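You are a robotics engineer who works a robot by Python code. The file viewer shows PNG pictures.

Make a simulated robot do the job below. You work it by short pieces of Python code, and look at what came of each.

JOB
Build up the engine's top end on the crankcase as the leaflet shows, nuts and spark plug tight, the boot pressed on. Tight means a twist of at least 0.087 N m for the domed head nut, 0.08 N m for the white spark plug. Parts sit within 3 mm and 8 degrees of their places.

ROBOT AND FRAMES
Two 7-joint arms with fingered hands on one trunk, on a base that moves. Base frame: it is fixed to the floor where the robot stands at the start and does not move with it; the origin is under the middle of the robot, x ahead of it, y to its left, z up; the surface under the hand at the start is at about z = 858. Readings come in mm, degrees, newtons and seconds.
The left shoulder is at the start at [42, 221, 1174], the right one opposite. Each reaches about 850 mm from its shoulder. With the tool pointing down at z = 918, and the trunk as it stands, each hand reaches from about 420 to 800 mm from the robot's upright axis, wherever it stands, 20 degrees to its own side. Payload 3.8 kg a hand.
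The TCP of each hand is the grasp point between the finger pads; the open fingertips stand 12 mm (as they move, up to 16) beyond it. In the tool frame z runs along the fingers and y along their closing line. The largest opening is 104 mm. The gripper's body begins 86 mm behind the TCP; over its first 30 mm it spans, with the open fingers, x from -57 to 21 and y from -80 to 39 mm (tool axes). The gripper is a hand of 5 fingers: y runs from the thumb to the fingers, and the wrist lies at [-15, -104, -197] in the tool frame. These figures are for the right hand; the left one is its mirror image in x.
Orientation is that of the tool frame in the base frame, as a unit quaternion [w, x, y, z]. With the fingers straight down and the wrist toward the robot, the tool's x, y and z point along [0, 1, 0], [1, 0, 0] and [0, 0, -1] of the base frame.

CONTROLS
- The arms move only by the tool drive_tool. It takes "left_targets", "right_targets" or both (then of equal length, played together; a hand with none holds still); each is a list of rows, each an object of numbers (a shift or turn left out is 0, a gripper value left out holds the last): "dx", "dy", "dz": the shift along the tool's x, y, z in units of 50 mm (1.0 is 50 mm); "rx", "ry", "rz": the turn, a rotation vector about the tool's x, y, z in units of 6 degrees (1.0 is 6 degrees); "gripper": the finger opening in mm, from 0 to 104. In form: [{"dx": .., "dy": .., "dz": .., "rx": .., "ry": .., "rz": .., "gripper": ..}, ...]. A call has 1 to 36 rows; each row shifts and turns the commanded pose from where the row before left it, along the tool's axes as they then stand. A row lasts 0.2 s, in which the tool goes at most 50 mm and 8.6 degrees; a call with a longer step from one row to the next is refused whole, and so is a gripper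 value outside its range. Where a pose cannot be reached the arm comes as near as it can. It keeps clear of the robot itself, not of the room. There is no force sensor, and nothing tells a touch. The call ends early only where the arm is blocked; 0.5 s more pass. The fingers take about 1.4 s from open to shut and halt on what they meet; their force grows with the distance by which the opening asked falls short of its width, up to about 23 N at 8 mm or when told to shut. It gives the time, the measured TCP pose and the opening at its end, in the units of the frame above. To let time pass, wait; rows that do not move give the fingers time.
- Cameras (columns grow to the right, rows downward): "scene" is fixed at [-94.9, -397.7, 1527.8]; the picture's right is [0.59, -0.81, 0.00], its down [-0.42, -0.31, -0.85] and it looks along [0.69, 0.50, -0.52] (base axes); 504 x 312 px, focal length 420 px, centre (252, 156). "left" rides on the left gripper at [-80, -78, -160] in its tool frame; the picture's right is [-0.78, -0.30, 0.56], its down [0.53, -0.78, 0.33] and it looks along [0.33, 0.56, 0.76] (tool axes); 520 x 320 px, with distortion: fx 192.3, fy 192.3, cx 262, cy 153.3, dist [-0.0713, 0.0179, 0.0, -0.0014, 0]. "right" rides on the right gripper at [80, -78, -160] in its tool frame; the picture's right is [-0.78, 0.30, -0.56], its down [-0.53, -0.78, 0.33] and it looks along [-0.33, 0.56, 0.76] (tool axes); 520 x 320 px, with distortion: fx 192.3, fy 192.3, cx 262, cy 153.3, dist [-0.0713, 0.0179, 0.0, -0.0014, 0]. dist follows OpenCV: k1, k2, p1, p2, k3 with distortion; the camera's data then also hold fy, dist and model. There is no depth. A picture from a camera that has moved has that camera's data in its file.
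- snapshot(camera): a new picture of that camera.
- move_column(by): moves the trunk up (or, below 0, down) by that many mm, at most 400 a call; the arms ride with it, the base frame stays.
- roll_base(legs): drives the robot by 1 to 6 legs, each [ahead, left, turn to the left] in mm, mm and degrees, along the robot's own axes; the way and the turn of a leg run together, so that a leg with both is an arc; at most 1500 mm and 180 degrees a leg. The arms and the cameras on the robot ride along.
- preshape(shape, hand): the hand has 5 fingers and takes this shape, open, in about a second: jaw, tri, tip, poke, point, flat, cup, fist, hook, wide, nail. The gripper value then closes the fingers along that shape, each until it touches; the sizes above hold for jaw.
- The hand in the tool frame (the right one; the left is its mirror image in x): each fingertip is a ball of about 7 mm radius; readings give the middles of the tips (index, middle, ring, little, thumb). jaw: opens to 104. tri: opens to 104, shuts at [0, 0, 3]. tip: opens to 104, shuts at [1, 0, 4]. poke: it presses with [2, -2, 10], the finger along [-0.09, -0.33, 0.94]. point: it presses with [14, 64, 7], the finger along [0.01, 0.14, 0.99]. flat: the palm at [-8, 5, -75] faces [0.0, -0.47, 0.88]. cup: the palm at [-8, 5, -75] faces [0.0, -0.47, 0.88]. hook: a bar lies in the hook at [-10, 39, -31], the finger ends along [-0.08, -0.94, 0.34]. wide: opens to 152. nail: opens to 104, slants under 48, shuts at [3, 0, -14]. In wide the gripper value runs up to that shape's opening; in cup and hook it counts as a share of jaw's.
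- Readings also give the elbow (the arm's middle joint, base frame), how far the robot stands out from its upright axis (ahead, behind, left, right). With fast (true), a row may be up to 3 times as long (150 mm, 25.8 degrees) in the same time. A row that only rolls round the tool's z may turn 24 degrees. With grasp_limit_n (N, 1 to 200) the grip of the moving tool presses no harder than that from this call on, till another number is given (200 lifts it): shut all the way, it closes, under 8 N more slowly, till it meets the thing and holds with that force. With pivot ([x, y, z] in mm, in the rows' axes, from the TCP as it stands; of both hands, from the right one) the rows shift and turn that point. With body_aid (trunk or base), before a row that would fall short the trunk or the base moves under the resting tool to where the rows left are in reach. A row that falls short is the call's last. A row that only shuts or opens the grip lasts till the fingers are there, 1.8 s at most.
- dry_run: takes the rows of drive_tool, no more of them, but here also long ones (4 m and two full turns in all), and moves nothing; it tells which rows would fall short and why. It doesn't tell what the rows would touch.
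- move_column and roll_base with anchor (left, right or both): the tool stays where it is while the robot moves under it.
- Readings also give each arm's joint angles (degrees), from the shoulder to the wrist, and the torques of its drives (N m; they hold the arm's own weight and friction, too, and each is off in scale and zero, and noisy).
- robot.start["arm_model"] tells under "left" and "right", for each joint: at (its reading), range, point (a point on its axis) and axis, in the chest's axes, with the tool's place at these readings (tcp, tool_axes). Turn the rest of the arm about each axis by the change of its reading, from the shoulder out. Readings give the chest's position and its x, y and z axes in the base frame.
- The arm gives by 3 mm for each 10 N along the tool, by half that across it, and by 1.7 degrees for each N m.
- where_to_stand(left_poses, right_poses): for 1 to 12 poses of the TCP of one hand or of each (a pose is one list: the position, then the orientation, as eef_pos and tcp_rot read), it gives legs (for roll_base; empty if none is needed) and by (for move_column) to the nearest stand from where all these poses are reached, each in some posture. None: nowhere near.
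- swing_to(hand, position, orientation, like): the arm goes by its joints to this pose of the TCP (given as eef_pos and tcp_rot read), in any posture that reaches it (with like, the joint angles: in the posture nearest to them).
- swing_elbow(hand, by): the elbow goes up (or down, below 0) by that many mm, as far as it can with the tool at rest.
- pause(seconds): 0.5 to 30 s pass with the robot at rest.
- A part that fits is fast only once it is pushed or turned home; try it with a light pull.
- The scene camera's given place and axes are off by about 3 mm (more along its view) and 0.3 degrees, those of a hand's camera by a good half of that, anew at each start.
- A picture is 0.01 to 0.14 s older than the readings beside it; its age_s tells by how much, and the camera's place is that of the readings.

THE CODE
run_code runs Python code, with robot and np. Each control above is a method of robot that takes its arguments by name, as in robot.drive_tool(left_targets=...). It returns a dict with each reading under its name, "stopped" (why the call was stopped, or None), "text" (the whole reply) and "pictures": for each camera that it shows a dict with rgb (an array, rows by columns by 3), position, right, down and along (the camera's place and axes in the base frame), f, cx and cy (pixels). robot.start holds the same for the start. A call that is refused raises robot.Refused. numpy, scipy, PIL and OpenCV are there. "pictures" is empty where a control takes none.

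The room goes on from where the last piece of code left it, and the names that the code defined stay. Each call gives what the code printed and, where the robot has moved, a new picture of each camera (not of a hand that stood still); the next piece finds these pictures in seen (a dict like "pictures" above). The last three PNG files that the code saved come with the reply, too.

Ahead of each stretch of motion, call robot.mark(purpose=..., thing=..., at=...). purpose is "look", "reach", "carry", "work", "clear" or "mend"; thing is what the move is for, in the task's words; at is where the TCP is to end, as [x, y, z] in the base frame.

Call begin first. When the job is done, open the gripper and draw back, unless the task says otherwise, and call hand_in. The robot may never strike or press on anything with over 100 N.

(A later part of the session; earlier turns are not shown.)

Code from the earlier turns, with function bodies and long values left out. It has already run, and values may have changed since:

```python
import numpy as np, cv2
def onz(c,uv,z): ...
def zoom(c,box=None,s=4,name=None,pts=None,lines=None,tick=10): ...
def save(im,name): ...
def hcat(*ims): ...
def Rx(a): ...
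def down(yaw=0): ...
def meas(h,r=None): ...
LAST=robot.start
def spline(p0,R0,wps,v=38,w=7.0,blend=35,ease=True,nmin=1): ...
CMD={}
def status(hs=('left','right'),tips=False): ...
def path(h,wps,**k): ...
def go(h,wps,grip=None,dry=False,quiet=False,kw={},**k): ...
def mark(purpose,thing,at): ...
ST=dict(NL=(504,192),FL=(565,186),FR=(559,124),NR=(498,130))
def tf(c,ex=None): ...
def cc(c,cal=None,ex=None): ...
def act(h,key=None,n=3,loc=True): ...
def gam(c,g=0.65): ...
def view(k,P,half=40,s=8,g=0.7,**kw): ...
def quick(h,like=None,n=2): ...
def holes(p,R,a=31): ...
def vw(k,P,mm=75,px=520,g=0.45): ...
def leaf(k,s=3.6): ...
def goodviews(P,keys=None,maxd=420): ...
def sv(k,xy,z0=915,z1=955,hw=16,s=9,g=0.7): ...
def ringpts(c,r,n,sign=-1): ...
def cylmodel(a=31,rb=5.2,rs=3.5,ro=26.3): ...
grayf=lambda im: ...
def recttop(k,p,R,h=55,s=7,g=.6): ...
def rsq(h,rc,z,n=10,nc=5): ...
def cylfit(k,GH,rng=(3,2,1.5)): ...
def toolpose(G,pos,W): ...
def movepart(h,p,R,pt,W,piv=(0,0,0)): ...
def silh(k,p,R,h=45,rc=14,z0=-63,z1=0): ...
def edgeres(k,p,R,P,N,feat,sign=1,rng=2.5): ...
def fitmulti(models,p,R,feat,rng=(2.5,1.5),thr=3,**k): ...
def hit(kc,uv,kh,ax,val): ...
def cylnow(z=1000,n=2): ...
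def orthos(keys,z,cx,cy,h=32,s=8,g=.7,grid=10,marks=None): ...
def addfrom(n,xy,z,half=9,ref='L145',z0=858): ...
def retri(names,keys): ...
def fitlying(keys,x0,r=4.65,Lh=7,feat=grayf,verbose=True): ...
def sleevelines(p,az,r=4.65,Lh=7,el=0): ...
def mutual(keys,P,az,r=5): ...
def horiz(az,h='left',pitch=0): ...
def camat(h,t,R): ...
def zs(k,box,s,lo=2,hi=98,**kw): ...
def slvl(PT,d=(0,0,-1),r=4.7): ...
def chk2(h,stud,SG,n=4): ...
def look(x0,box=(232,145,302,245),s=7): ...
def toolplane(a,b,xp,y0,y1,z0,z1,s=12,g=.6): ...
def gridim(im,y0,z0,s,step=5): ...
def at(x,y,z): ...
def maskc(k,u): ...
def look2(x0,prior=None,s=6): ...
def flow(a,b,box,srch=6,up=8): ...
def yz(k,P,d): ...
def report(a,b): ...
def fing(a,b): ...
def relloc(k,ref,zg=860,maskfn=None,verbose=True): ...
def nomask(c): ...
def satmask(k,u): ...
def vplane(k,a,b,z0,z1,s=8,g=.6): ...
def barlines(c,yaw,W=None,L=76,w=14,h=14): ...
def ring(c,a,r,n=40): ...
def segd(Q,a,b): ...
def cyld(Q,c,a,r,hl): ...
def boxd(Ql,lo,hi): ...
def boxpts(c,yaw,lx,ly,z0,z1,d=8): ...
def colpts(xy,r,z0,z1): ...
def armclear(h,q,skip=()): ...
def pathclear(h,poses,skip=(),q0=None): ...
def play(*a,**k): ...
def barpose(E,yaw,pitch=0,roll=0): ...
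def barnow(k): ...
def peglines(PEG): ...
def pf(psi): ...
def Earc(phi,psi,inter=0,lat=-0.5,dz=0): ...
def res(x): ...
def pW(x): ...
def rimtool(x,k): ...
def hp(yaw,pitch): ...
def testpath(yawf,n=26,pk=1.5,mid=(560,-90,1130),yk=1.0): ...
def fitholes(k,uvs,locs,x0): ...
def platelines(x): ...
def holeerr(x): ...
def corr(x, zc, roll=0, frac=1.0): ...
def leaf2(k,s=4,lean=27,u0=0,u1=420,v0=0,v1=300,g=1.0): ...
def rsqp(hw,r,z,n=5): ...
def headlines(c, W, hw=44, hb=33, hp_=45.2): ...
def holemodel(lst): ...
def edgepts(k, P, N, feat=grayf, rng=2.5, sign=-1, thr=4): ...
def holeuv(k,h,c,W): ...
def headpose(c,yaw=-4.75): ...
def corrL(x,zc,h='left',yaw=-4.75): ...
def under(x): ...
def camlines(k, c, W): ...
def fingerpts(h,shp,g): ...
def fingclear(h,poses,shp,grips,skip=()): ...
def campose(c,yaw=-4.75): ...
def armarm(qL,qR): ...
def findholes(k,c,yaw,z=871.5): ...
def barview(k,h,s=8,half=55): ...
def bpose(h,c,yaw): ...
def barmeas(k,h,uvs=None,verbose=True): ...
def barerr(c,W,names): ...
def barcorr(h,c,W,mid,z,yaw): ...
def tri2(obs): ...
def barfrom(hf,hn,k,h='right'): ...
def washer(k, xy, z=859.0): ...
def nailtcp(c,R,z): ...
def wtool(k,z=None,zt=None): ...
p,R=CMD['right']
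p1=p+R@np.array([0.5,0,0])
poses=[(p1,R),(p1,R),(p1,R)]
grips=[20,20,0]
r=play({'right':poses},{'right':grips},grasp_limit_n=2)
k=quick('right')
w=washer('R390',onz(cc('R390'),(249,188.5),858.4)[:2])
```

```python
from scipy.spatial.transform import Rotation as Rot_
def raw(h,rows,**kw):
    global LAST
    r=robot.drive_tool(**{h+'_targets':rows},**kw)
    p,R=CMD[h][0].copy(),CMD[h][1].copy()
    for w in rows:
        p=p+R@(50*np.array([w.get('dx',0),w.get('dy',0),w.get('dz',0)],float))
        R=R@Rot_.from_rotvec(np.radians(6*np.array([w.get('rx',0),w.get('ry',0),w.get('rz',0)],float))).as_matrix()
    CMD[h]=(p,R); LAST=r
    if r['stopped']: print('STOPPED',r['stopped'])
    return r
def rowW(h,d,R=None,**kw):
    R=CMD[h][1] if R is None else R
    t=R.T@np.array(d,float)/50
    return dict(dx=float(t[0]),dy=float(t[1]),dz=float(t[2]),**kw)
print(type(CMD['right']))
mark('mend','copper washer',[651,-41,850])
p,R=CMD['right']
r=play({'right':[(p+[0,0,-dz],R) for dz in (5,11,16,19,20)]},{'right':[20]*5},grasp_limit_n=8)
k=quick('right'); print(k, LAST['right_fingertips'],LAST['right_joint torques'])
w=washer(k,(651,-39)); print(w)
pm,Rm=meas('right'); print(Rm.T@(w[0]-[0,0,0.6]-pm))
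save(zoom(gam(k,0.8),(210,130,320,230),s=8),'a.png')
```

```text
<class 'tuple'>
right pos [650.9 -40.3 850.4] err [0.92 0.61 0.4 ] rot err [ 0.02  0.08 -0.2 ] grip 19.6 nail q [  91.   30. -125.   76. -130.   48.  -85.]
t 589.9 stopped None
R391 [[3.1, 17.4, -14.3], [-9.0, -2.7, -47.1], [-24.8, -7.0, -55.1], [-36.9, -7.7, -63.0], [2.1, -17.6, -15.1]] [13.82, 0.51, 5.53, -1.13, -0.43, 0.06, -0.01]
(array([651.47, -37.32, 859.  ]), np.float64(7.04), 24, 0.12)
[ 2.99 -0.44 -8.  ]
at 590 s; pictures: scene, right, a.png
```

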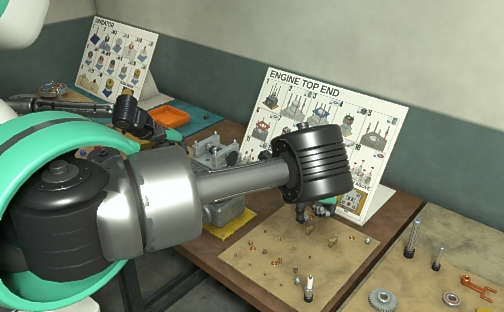

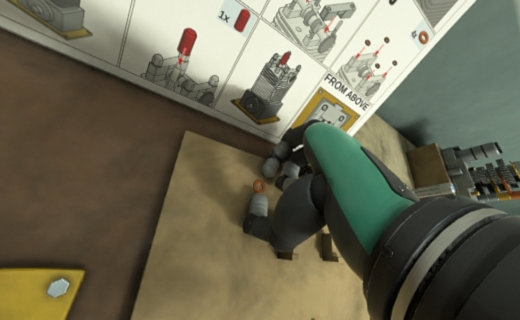

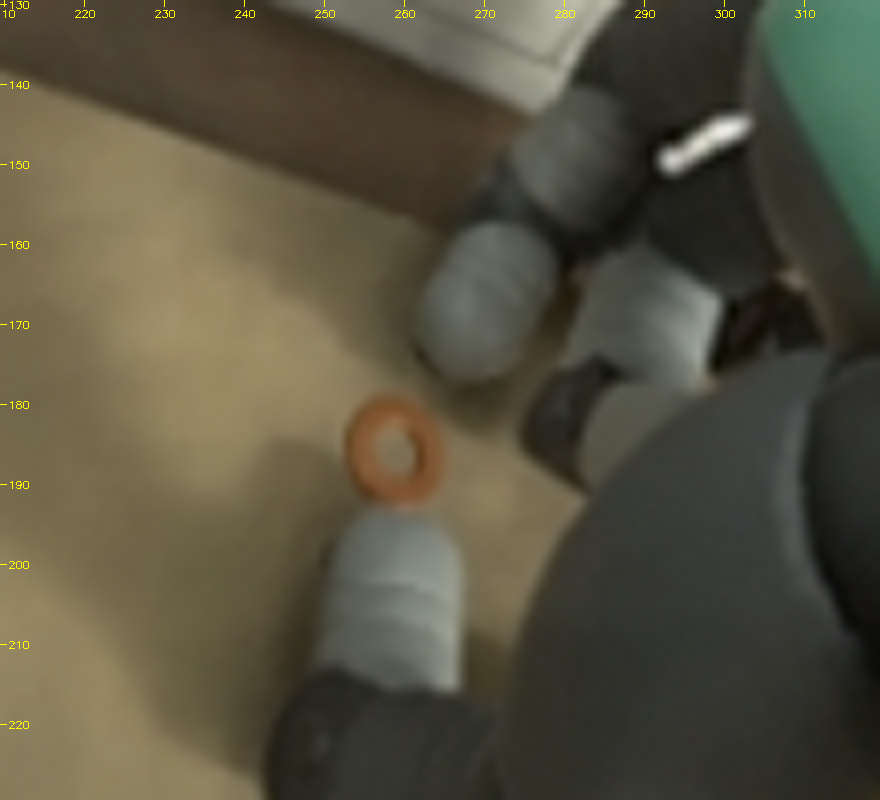

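```python
mark('reach','copper washer',[651,-40,850])
p,R=CMD['right']
rows=[dict(dx=0.7/50,dz=0.8/50),dict(gripper=0),dict(dz=-5/50),dict(dz=-8/50),dict(dz=-8/50)]
t0=LAST['time_s']
r=raw('right',rows,grasp_limit_n=2)
print(r['time_s']-t0); status()
k=quick('right'); print(k, LAST['right_fingertips'])
save(zoom(gam(k,0.8),(210,130,320,230),s=8),'a.png')
```

```text
1.5
left pos [552.5 331.4 914.4] err [ 2.5 -1.6 -0.6] rot err [-0.11 -0.56 -0.27] grip 24.3 tri q [ 55.  54. -70. 109.  35. -62.  56.]
right pos [649.6 -39.4 869.2] err [-0.45  0.79 -1.  ] rot err [ 0.12  0.15 -0.2 ] grip 0.0 nail q [  93.   31. -125.   79. -128.   49.  -86.]
t 591.4 stopped None
R392 [[4.1, 4.7, -13.1], [-9.0, -2.7, -47.1], [-24.8, -7.0, -55.1], [-36.9, -7.7, -63.0], [3.2, -7.9, -14.9]]
at 591 s; pictures: scene, right, a.png
```

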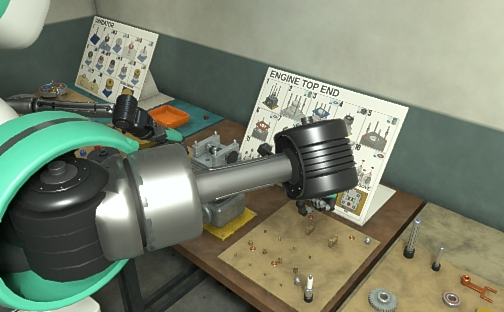

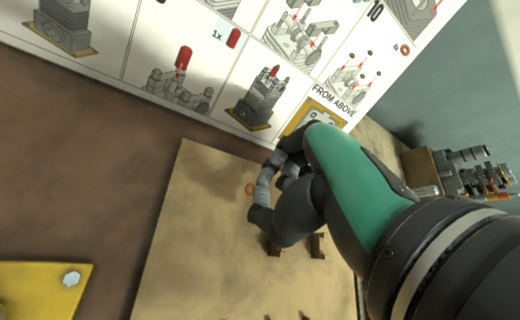

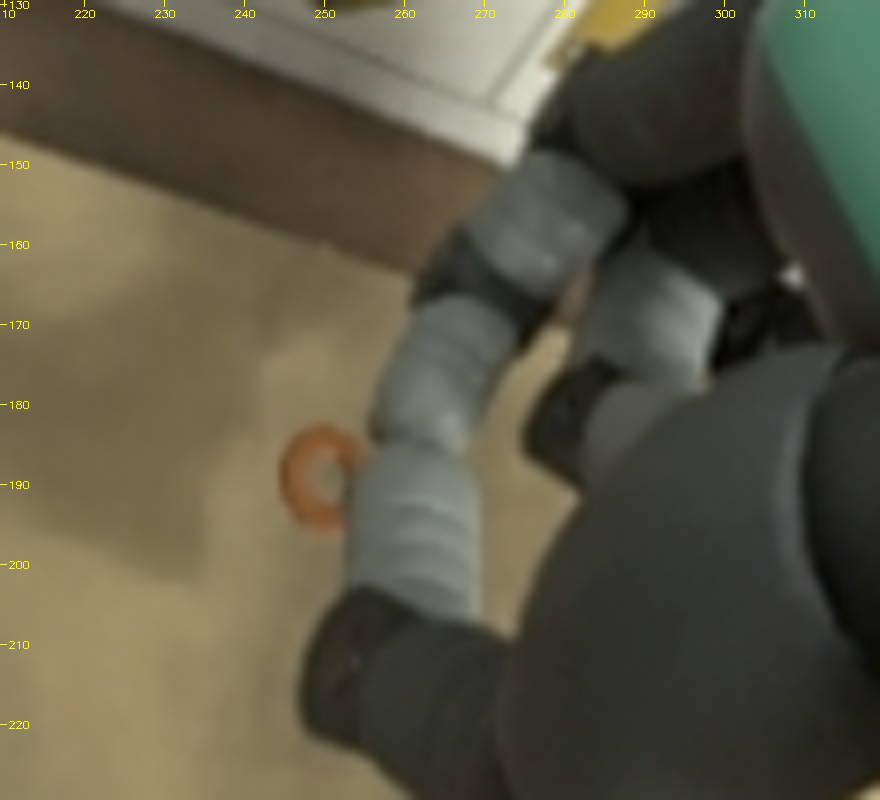

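```python
print(washer('R392',(651,-39)))
mark('mend','copper washer',[651,-40,850])
p,R=CMD['right']; print(p)
r=play({'right':[(p+[0,0,-dz],R) for dz in (5,11,16,19,20.2)]},{'right':[18]*5},grasp_limit_n=8)
k=quick('right'); print(k, LAST['right_fingertips'],LAST['right_joint torques'])
w=washer(k,(651,-39)); print(w)
pm,Rm=meas('right'); print(Rm.T@(w[0]-[0,0,0.6]-pm))
save(zoom(gam(k,0.8),(210,130,320,230),s=8),'a.png')
```

```text
(array([650.6 , -37.98, 859.  ]), np.float64(7.13), 21, 0.08)
[650.05 -40.19 870.2 ]
right pos [651.  -41.6 849.4] err [ 0.95 -1.41 -0.6 ] rot err [ 0.02  0.08 -0.2 ] grip 18.4 nail q [  91.   30. -125.   76. -130.   48.  -85.]
t 592.6 stopped None
R393 [[2.9, 15.6, -13.7], [-9.0, -2.7, -47.1], [-24.8, -7.0, -55.1], [-36.9, -7.7, -63.0], [2.4, -16.6, -14.4]] [13.73, -0.58, 6.29, -1.98, -0.59, -0.14, -0.05]
(array([649.9 , -38.05, 859.  ]), np.float64(6.87), 22, 0.18)
[ 2.95 -2.19 -9.02]
at 593 s; pictures: scene, right, a.png
```

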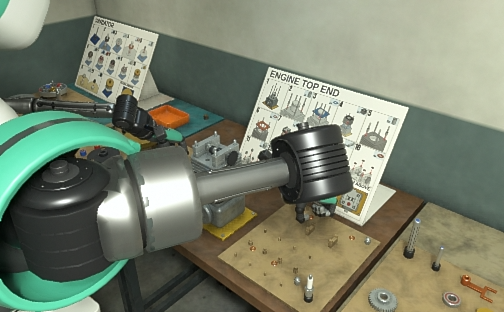

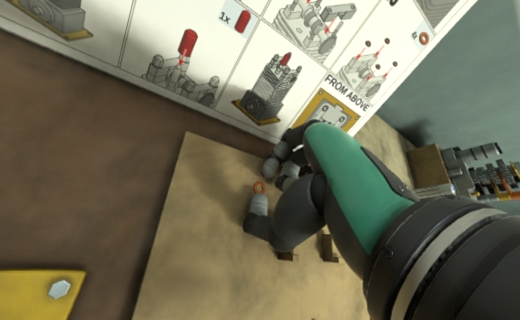

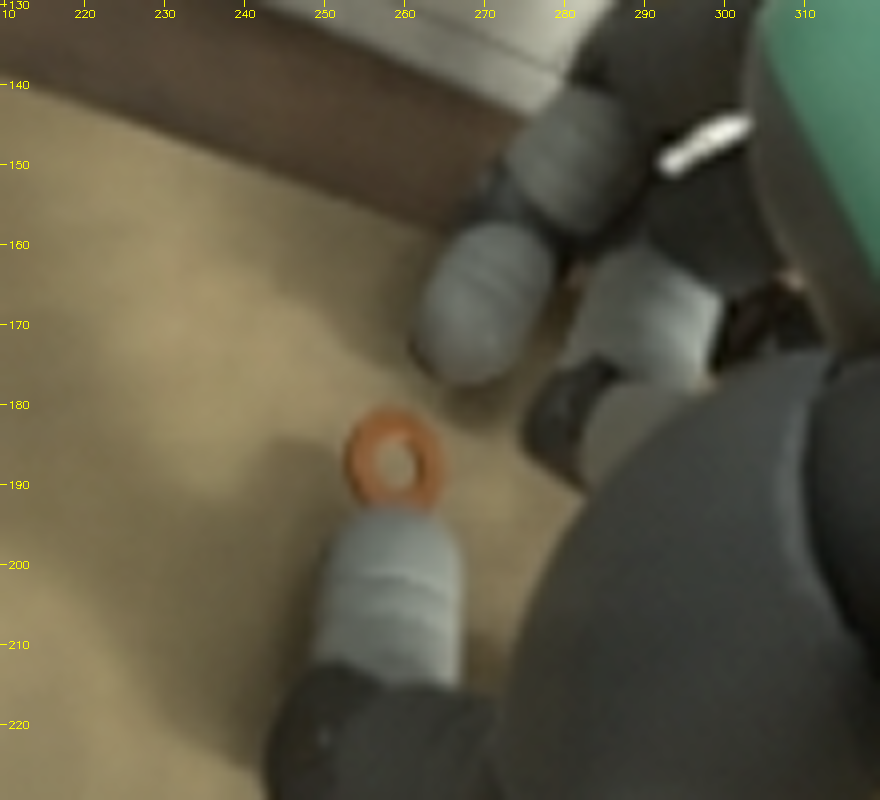

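```python
mark('reach','copper washer',[651,-41,850])
t0=LAST['time_s']
r=raw('right',[dict(gripper=0),dict(),dict()],grasp_limit_n=2)
print(r['time_s']-t0, r['right_gripper_width'],r['right_fingertips'],r['right_joint torques'],r['right_eef_pos'])
k=quick('right'); print(k)
save(zoom(gam(k,0.8),(210,130,320,230),s=8),'a.png')
```

```text
1.1000000000000227 10.8 [[3.9, 10.5, -15.1], [-8.7, -2.7, -48.4], [-25.6, -7.0, -57.2], [-36.0, -8.3, -62.1], [2.8, -12.6, -17.4]] [13.94, 0.02, 5.83, -0.81, -0.29, 0.05, -0.11] [651.8, -42.4, 849.1]
R394
at 594 s; pictures: scene, right, a.png
```

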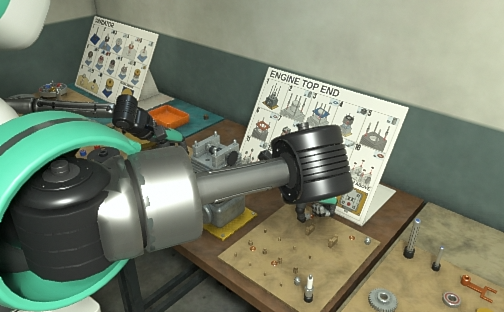

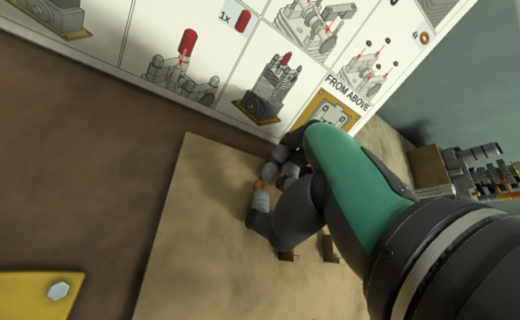

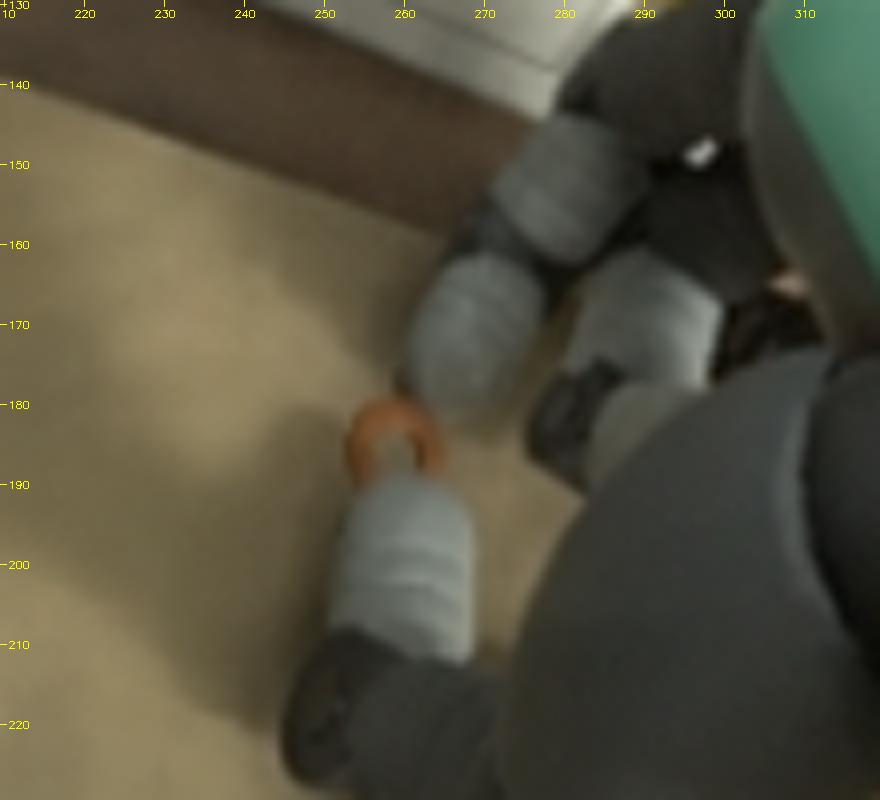

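```python
mark('carry','copper washer',[651,-41,868])
t0=LAST['time_s']
r=raw('right',[dict(dz=-3/50),dict(dz=-7/50),dict(dz=-8/50)])
print(r['time_s']-t0, r['right_gripper_width'],r['right_fingertips'],r['right_joint torques'],r['right_eef_pos'])
k=quick('right'); print(k)
save(zoom(gam(k,0.8),(210,130,320,230),s=8),'a.png')
```

```text
1.0 7.5 [[2.8, 9.3, -13.5], [-8.8, -2.8, -51.3], [-24.7, -6.1, -58.9], [-36.0, -8.1, -65.4], [1.9, -13.0, -15.2]] [15.88, 0.29, 7.13, -1.84, -0.58, 0.03, -0.06] [650.4, -40.9, 866.8]
R395
at 595 s; pictures: scene, right, a.png
```

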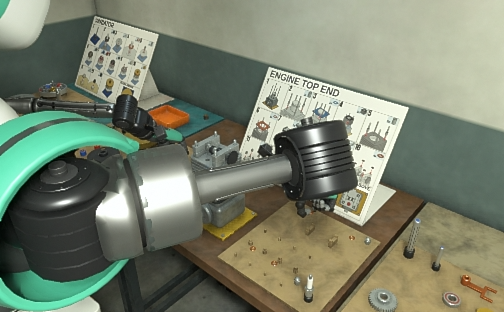

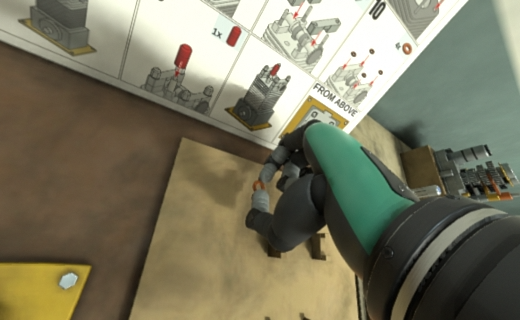

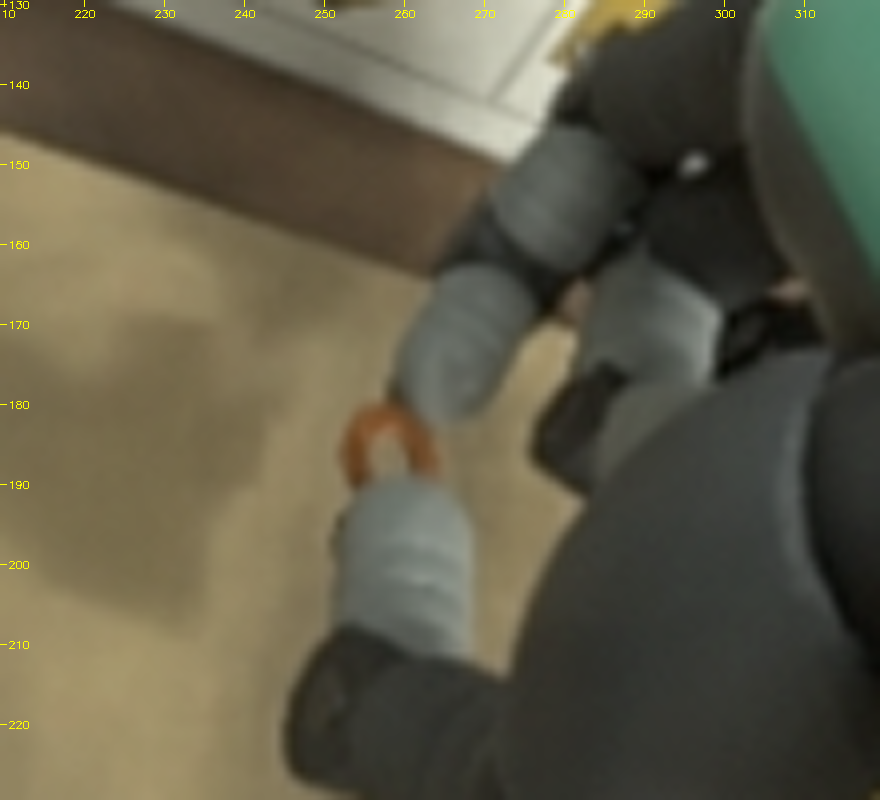

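```python
pm,Rm=meas('right')
for zt in (-6,-7.5,-9):
    z=pm[2]-zt
    c=onz(cc('R395'),(258.3,186),z)
    w=washer('R395',c[:2],z); print(zt,w, Rm.T@(w[0]-[0,0,0.6]-pm))
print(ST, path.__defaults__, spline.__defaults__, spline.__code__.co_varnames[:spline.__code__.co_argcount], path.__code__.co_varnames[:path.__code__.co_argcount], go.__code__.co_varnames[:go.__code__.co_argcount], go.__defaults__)
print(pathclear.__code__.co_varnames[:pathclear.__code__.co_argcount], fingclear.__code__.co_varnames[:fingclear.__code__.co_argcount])
p,R=CMD['right']
Wt=np.array([2.7,-1.3,-7.5])
def overstud(name,R,zw,Wt=Wt):
    s=np.array([ST[name][0],ST[name][1],zw]); return s-R@Wt
pT=overstud('FR',R,1068.5); print(pT)
poses=path('right',[(p+[-3,3,60],R),(np.array([620,20,1040.]),R),(pT+[10,-22,22],R),(pT,R)],v=30,blend=40)
print(len(poses)); print(pathclear('right',poses))
```

```text
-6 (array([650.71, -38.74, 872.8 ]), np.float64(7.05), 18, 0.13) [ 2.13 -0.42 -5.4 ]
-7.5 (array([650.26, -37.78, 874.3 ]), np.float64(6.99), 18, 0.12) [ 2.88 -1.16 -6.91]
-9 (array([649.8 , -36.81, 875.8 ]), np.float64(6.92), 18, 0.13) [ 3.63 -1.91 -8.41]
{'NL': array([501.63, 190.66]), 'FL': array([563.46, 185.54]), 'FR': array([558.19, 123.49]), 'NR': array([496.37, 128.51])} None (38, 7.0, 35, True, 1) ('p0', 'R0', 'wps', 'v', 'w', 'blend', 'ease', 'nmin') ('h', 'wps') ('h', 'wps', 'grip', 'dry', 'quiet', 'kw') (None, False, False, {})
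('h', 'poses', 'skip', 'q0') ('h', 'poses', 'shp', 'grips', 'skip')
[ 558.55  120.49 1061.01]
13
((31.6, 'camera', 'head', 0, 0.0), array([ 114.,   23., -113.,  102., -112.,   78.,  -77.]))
at 595 s; pictures: none, as the robot has not moved
```

```python
mark('carry','copper washer',pT.round(0).tolist())
r=play({'right':poses},{'right':[0]*len(poses)})
k=act('right'); print(k, LAST['right_fingertips'],LAST['right_gripper_width'])
save(zoom(gam(k,0.8),(210,140,310,230),s=9),'a.png')
```

```text
right pos [ 559.   119.5 1060. ] err [ 0.45 -0.99 -1.01] rot err [ 0.05  0.24 -0.2 ] grip 7.5 nail q [ 114.   23. -113.  102. -112.   78.  -78.]
t 597.7 stopped None
R396 n 90 ex [ 0.81  0.11  0.79 -0.01  0.13 -0.03] sd [0.13 0.13 0.15] med 0.11
   R396 tool [ 559.81  119.61 1060.79] - cmd [ 1.26 -0.88 -0.22] rot [ 0.11  0.23 -0.36]
R396 [[2.8, 9.3, -13.5], [-8.8, -2.8, -51.3], [-24.7, -6.1, -58.9], [-36.0, -8.1, -65.4], [1.9, -13.0, -15.2]] 7.5
at 598 s; pictures: scene, right, a.png
```

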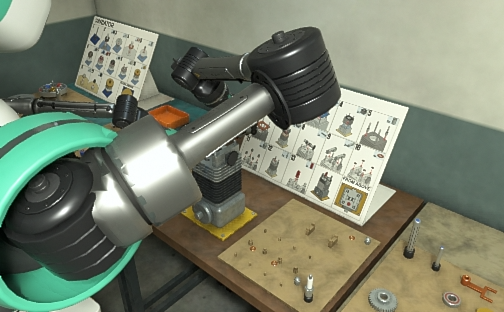

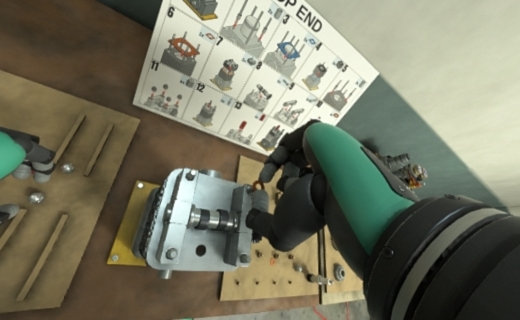

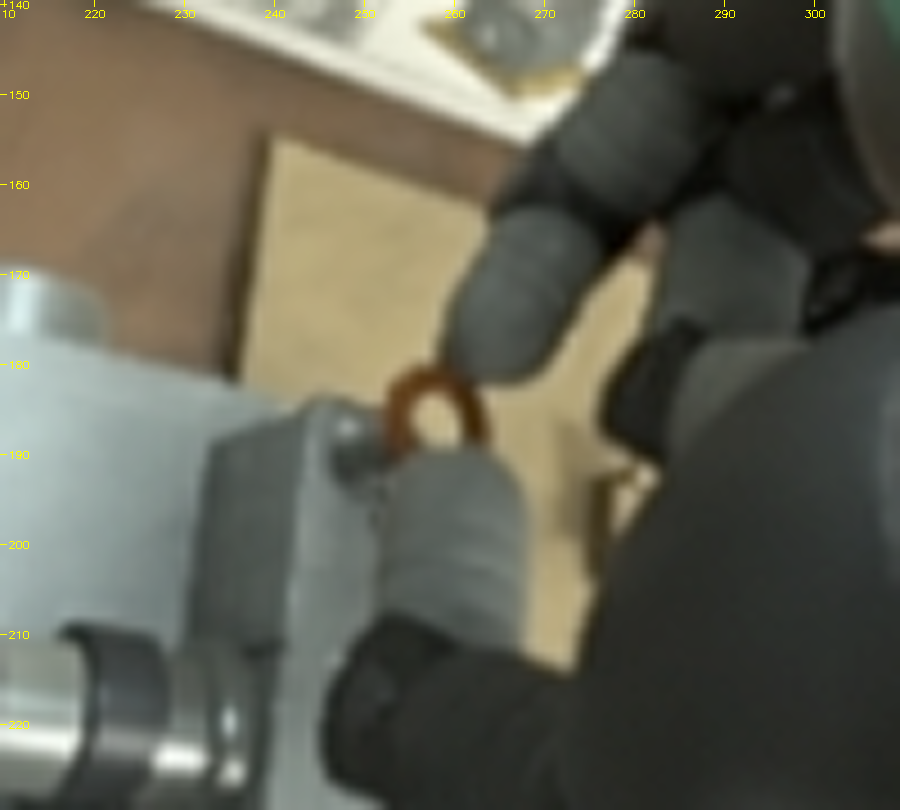

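```python
def heldw(k,zt=-7.5,guess=(2.8,-1.2)):
    p,R=tf(k)[:2]
    c=p+R@np.array([guess[0],guess[1],zt])
    w=washer(k,c[:2],c[2]+0.6)
    W=w[0]-[0,0,0.6]
    return W, R.T@(W-p), w[1:]
print(tf('R396'))
W,Wt_,q=heldw('R396'); print(W,Wt_,q, W[:2]-ST['FR'])
s=np.array([*ST['FR'],1061.5])
L=[ring(s,np.array([0,0,1.]),2.0),ring(s-[0,0,10.8],np.array([0,0,1.]),2.75),ring(W+[0,0,0.6],np.array([0,0,1.]),7),ring(W+[0,0,0.6],np.array([0,0,1.]),3.5)]
save(hcat(view('R396',s,half=20,s=16,lines=L),view('R396',s,half=20,s=16)),'a.png')
```

```text
(array([ 559.81,  119.61, 1060.79]), array([[ 0.35,  0.94,  0.  ],
       [ 0.94, -0.35, -0.  ],
       [ 0.  ,  0.  , -1.  ]]))
[ 559.59  123.5  1068.29] [ 3.57 -1.53 -7.5 ] (np.float64(6.96), 19, 0.25) [1.4 0. ]
at 598 s; pictures: a.png
```

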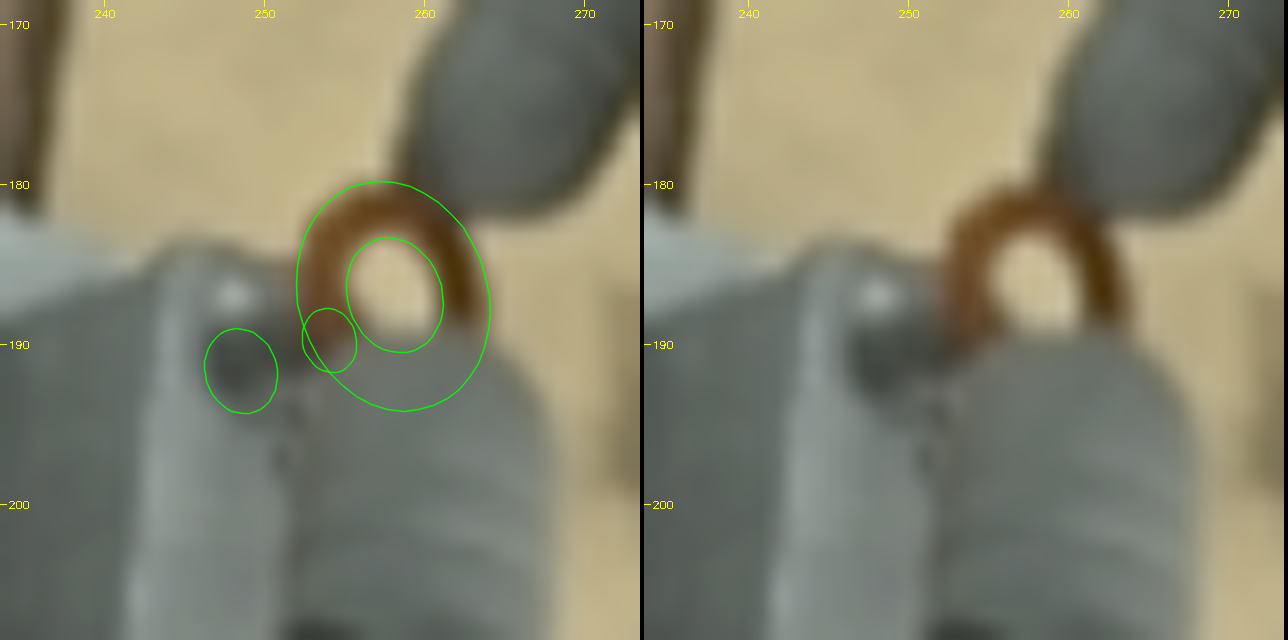

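```python
p,R=CMD['right']
p1=p+[-1.5,0.2,-6.0]
mark('carry','copper washer',p1.round(0).tolist())
r=play({'right':[(p+[-1.3,0.2,-2.5],R),(p1,R)]},{'right':[0,0]})
k=act('right')
W,Wt_,q=heldw(k); print(W,Wt_,q, W[:2]-ST['FR'])
L=[ring(s,np.array([0,0,1.]),2.0),ring(s-[0,0,10.8],np.array([0,0,1.]),2.75),ring(W+[0,0,0.6],np.array([0,0,1.]),7)]
save(hcat(view(k,s,half=20,s=16,lines=L),view(k,s,half=20,s=16)),'a.png')
```

```text
right pos [ 557.6  120.9 1054.5] err [ 0.55  0.21 -0.51] rot err [-0.02  0.34 -0.2 ] grip 7.5 nail q [ 113.   23. -113.  102. -112.   78.  -77.]
t 598.3 stopped None
R397 n 85 ex [ 0.92 -1.01 -0.24  0.08  0.11 -0.14] sd [0.13 0.13 0.16] med 0.11
   R397 tool [ 558.52  119.89 1054.26] - cmd [ 1.48 -0.79 -0.76] rot [ 0.18  0.36 -0.34]
[ 558.27  123.83 1061.76] [ 3.61 -1.6  -7.5 ] (np.float64(7.04), 18, 0.28) [0.08 0.34]
at 598 s; pictures: scene, right, a.png
```

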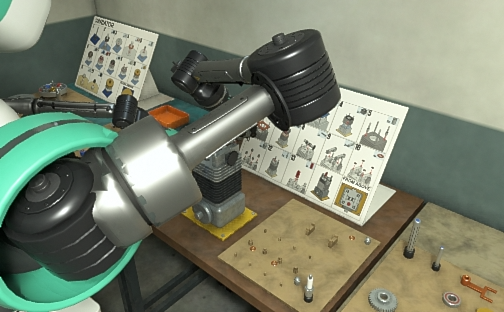

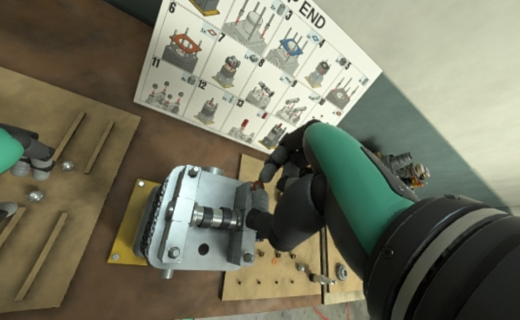

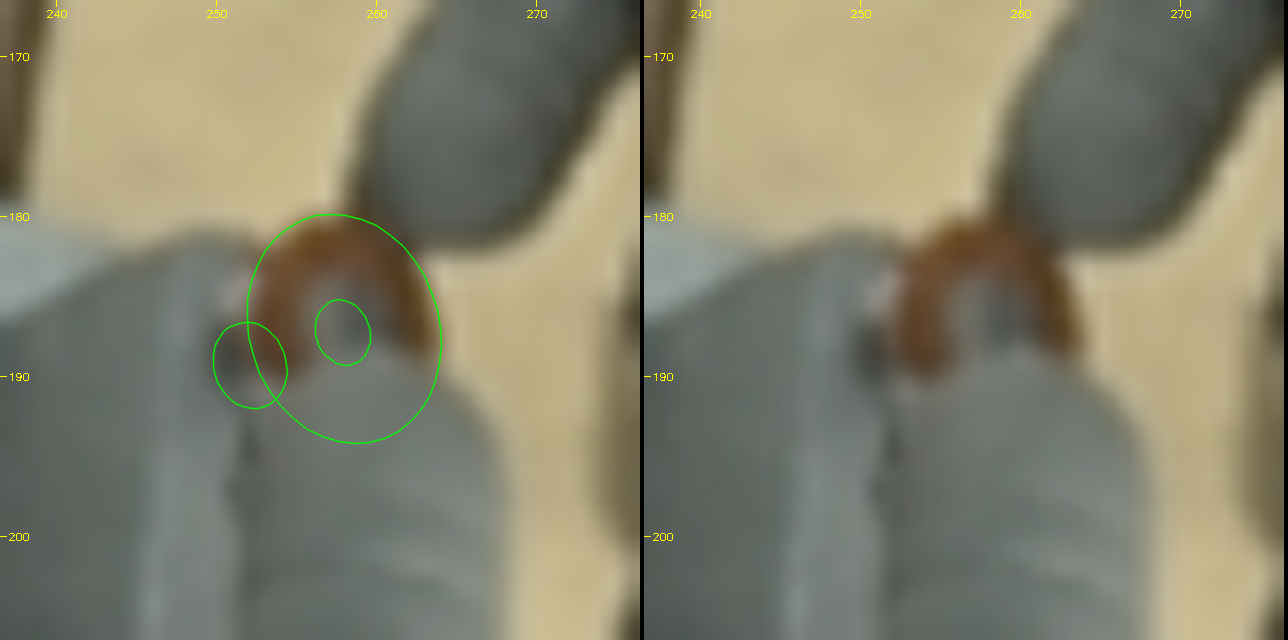

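```python
p,R=CMD['right']
mark('carry','copper washer',(p+[0,0,-7]).round(0).tolist())
r=play({'right':[(p+[0,0,-dz],R) for dz in (2,4.5,7)]},{'right':[0]*3})
k=act('right')
W,Wt_,q=heldw(k); print(W,Wt_,q, W[:2]-ST['FR'],LAST['right_fingertips'])
L=[ring(s,np.array([0,0,1.]),2.0),ring(s-[0,0,10.8],np.array([0,0,1.]),2.75),ring(W+[0,0,0.6],np.array([0,0,1.]),7)]
save(hcat(view(k,s,half=20,s=16,lines=L),view(k,s,half=20,s=16)),'a.png')
```

```text
right pos [ 558.8  120.8 1047.1] err [ 1.75  0.11 -0.91] rot err [ 0.05  0.24 -0.11] grip 7.5 nail q [ 112.   23. -114.  102. -113.   77.  -76.]
t 599.3 stopped None
R398 n 84 ex [ 0.15 -0.67 -0.26  0.02  0.16 -0.06] sd [0.12 0.12 0.15] med 0.12
   R398 tool [ 558.95  120.13 1046.84] - cmd [ 1.9  -0.56 -1.18] rot [ 0.2   0.27 -0.26]
[ 558.94  124.15 1054.34] [ 3.78 -1.38 -7.5 ] (np.float64(6.94), 14, 0.23) [0.75 0.66] [[2.8, 9.3, -13.5], [-8.8, -2.8, -51.3], [-24.7, -6.1, -58.9], [-36.0, -8.1, -65.4], [1.9, -13.0, -15.2]]
at 599 s; pictures: scene, right, a.png
```

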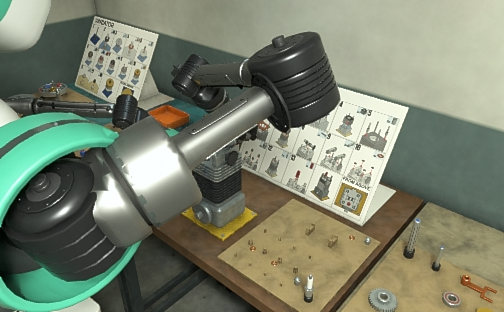

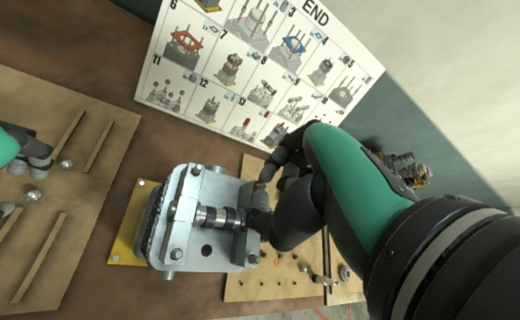

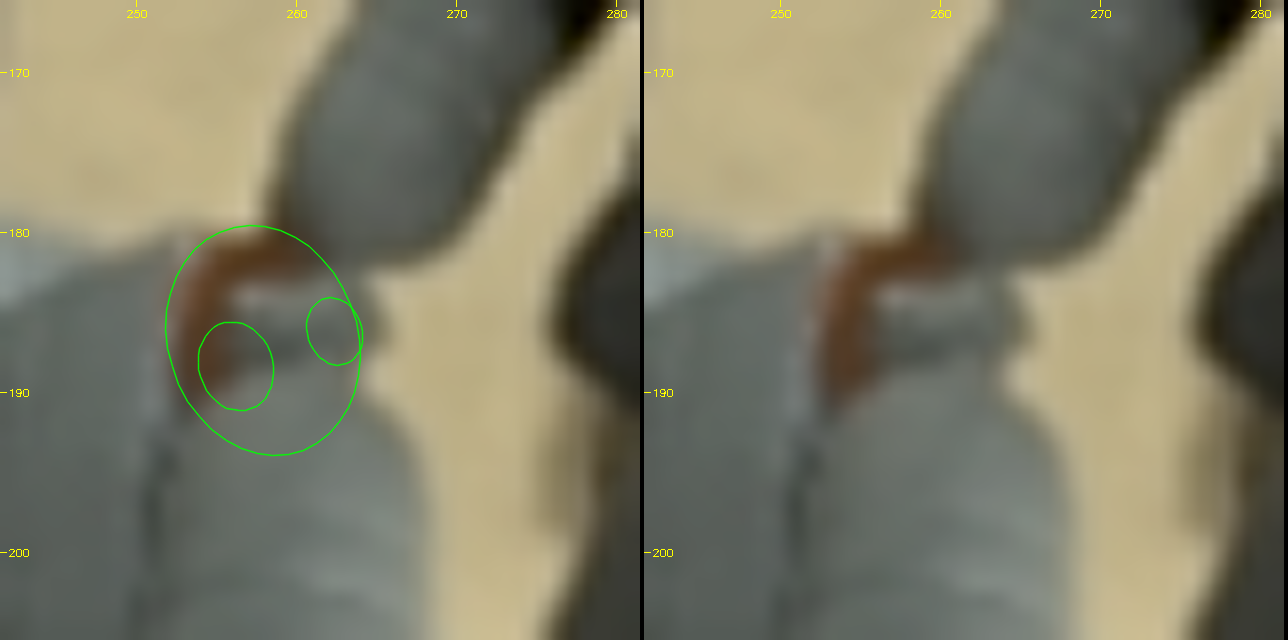

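```python
p,R=CMD['right']
mark('clear','copper washer',(p+[0,0,22]).round(0).tolist())
r=raw('right',[dict(gripper=20),dict(),dict(dz=-8/50),dict(dz=-14/50)],grasp_limit_n=8)
k=act('right')
save(view(k,s,half=25,s=12),'a.png')
w4=np.array([641,-151.7,858.4])
pT=w4-R@np.array([2.6,-0.6,-7.5]); pT[2]=860
p,R=CMD['right']
poses=path('right',[(p+[10,-40,8],R),(np.array([625,-110,990.]),R),(pT+[0,0,30],R),(pT,R)],v=40,blend=45)
print(len(poses),pathclear('right',poses),pT)
```

```text
R399 n 91 ex [ 0.46 -0.28  0.7  -0.13  0.1  -0.06] sd [0.13 0.13 0.14] med 0.12
   R399 tool [ 558.26  120.92 1069.  ] - cmd [ 1.39  0.17 -1.01] rot [ 0.17  0.23 -0.3 ]
12 ((54.0, 'body', 'leaflet', 11, 0.0), array([  93.,   44., -127.,   79., -130.,   39.,  -94.])) [ 640.74 -154.37  860.  ]
at 601 s; pictures: scene, right, a.png
```

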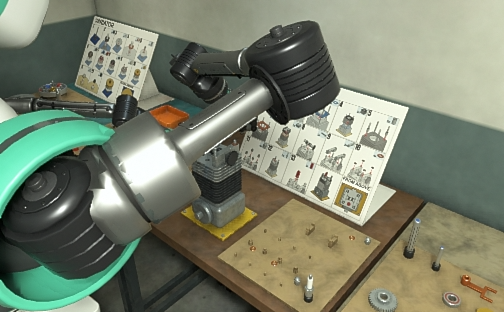

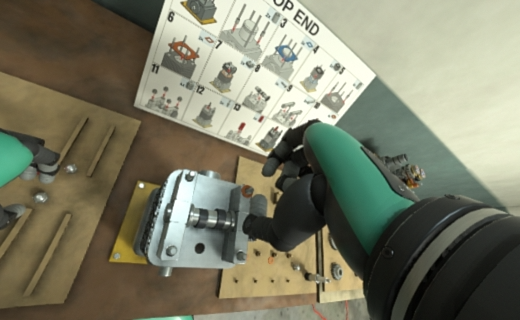

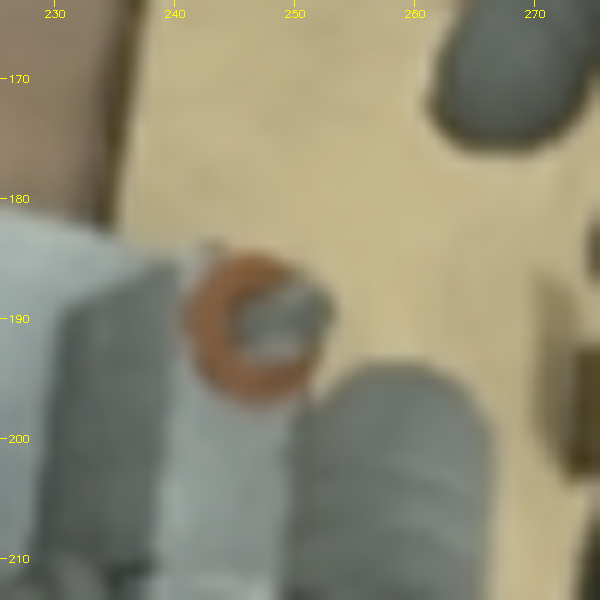

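```python
def Rn(yaw): return down(yaw)@Rx(-0.5)
print(np.abs(Rn(-20)-CMD['right'][1]).max())
R2=Rn(0)
pT=w4-R2@np.array([2.6,-0.6,-7.5]); pT[2]=859
p,R=CMD['right']
poses=path('right',[(p+[10,-40,8],None),(np.array([625,-110,990.]),None),(pT+[0,0,30],R2),(pT,R2)],v=40,blend=45)
print(len(poses),pathclear('right',poses),pT)
mark('reach','copper washer',pT.round(0).tolist())
r=play({'right':poses},{'right':[20]*len(poses)})
k=quick('right')
def traywasher(k,xy):
    w=washer(k,xy); pm,Rm=meas('right'); W=w[0]-[0,0,0.6]
    print('washer',w,'tool',Rm.T@(W-pm)); return W
W=traywasher(k,w4[:2])
save(zoom(gam(k,0.8),(210,130,320,230),s=8),'a.png')
```

```text
4.440892098500626e-16
12 ((57.1, 'body', 'leaflet', 11, 0.0), array([  94.,   47., -129.,   77., -119.,   24., -122.])) [ 641.67 -154.3   859.  ]
right pos [ 641.4 -155.8  858.4] err [-0.27 -1.5  -0.6 ] rot err [ 0.08  0.09 -0.32] grip 20.1 nail q [  92.   49. -125.   78. -119.   26. -124.]
t 604.0 stopped None
washer (array([ 641.13, -151.93,  859.  ]), np.float64(7.1), 24, 0.09) tool [ 3.87 -0.29  0.  ]
at 604 s; pictures: scene, right, a.png
```

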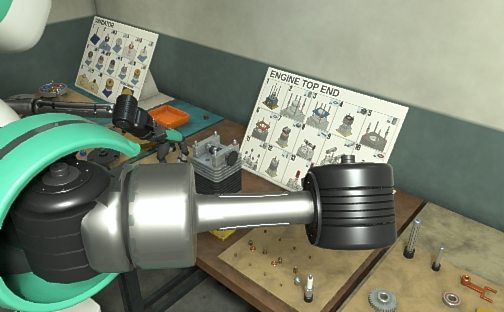

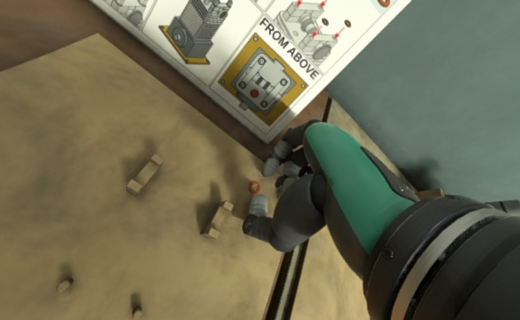

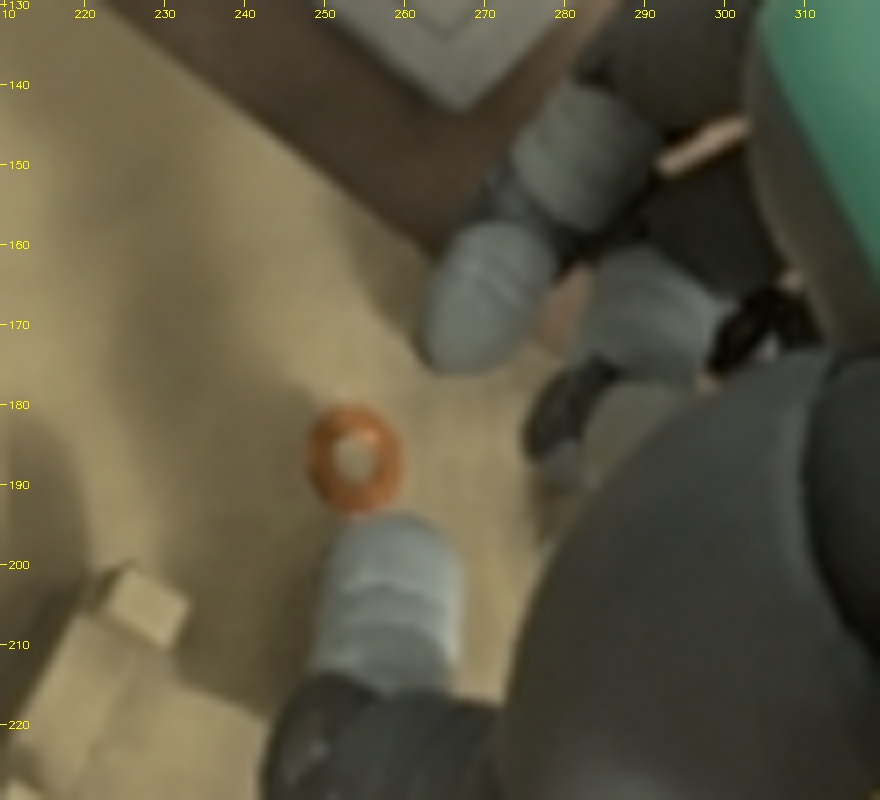

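```python
p,R=CMD['right']
p1=p+[0,1.3,0]; p1[2]=850.0
mark('reach','copper washer',p1.round(0).tolist())
r=play({'right':[(np.array([p1[0],p1[1],854.]),R),(p1+[0,0,1],R),(p1,R)]},{'right':[20]*3})
k=quick('right'); W=traywasher(k,W[:2]); print(LAST['right_fingertips'],LAST['right_joint torques'])
save(zoom(gam(k,0.8),(210,130,320,230),s=8),'a.png')
```

```text
right pos [ 642.1 -155.3  851.3] err [ 0.43 -2.3   1.3 ] rot err [ 0.16  0.01 -0.32] grip 20.3 nail q [  91.   48. -125.   77. -120.   25. -123.]
t 605.0 stopped None
washer (array([ 641.47, -153.33,  859.  ]), np.float64(7.0), 24, 0.14) tool [ 1.99 -0.58 -7.1 ]
[[2.9, 16.9, -14.1], [-9.1, -2.5, -47.4], [-23.5, -7.3, -55.7], [-36.1, -7.7, -61.7], [2.7, -18.6, -15.4]] [13.27, 0.39, 6.48, -0.58, -0.26, -0.23, -0.01]
at 605 s; pictures: scene, right, a.png
```

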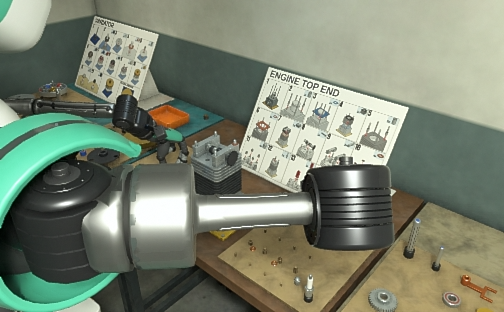

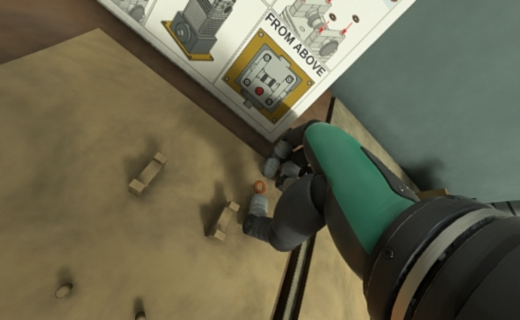

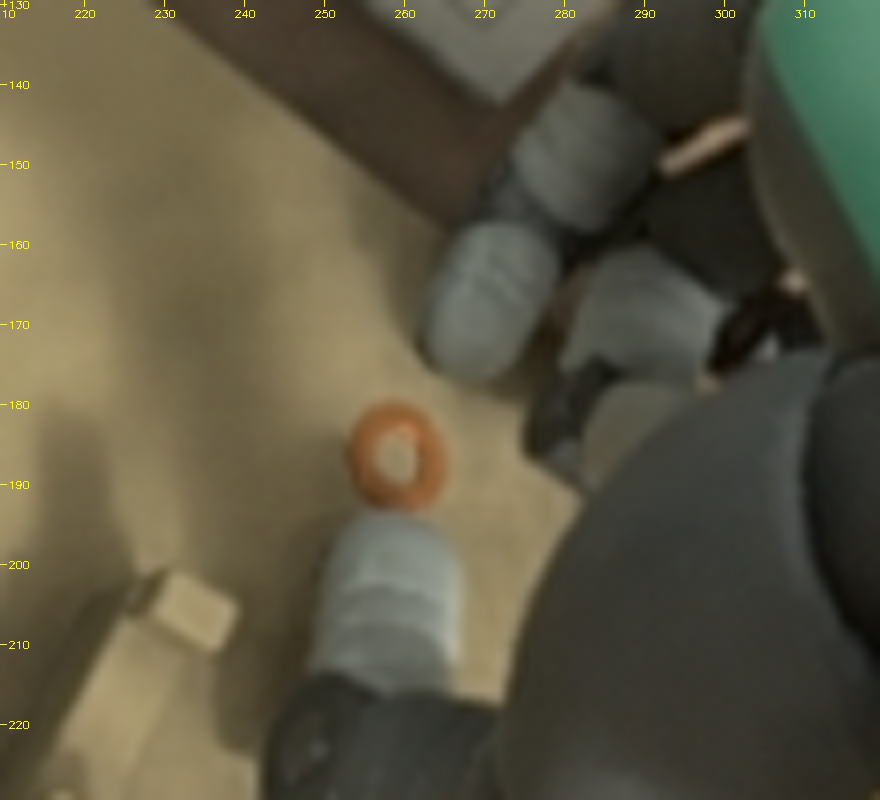

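```python
mark('reach','copper washer',CMD['right'][0].round(0).tolist())
r=raw('right',[dict(dz=0.8/50),dict(gripper=0),dict(),dict()],grasp_limit_n=2)
print(r['right_gripper_width'],r['right_fingertips'],r['right_joint torques'],r['right_eef_pos'])
if 7<r['right_gripper_width']<13:
    mark('carry','copper washer',(CMD['right'][0]+[0,0,18]).round(0).tolist())
    r=raw('right',[dict(dz=-3/50),dict(dz=-7/50),dict(dz=-8/50)])
    print(r['right_gripper_width'],r['right_fingertips'],r['right_eef_pos'])
k=quick('right'); print(k)
save(zoom(gam(k,0.8),(210,130,320,230),s=8),'a.png')
```

```text
8.4 [[2.3, 10.1, -13.4], [-9.1, -2.5, -47.4], [-23.5, -7.3, -55.7], [-36.1, -7.7, -61.7], [1.4, -12.7, -15.0]] [11.04, 0.09, 4.95, -1.04, -0.17, -0.05, -0.05] [642.9, -155.0, 850.4]
7.0 [[2.3, 10.1, -13.4], [-8.1, -3.4, -50.1], [-25.3, -7.1, -57.9], [-36.6, -8.3, -65.5], [1.4, -12.7, -15.0]] [641.6, -154.1, 866.6]
R402
at 607 s; pictures: scene, right, a.png
```

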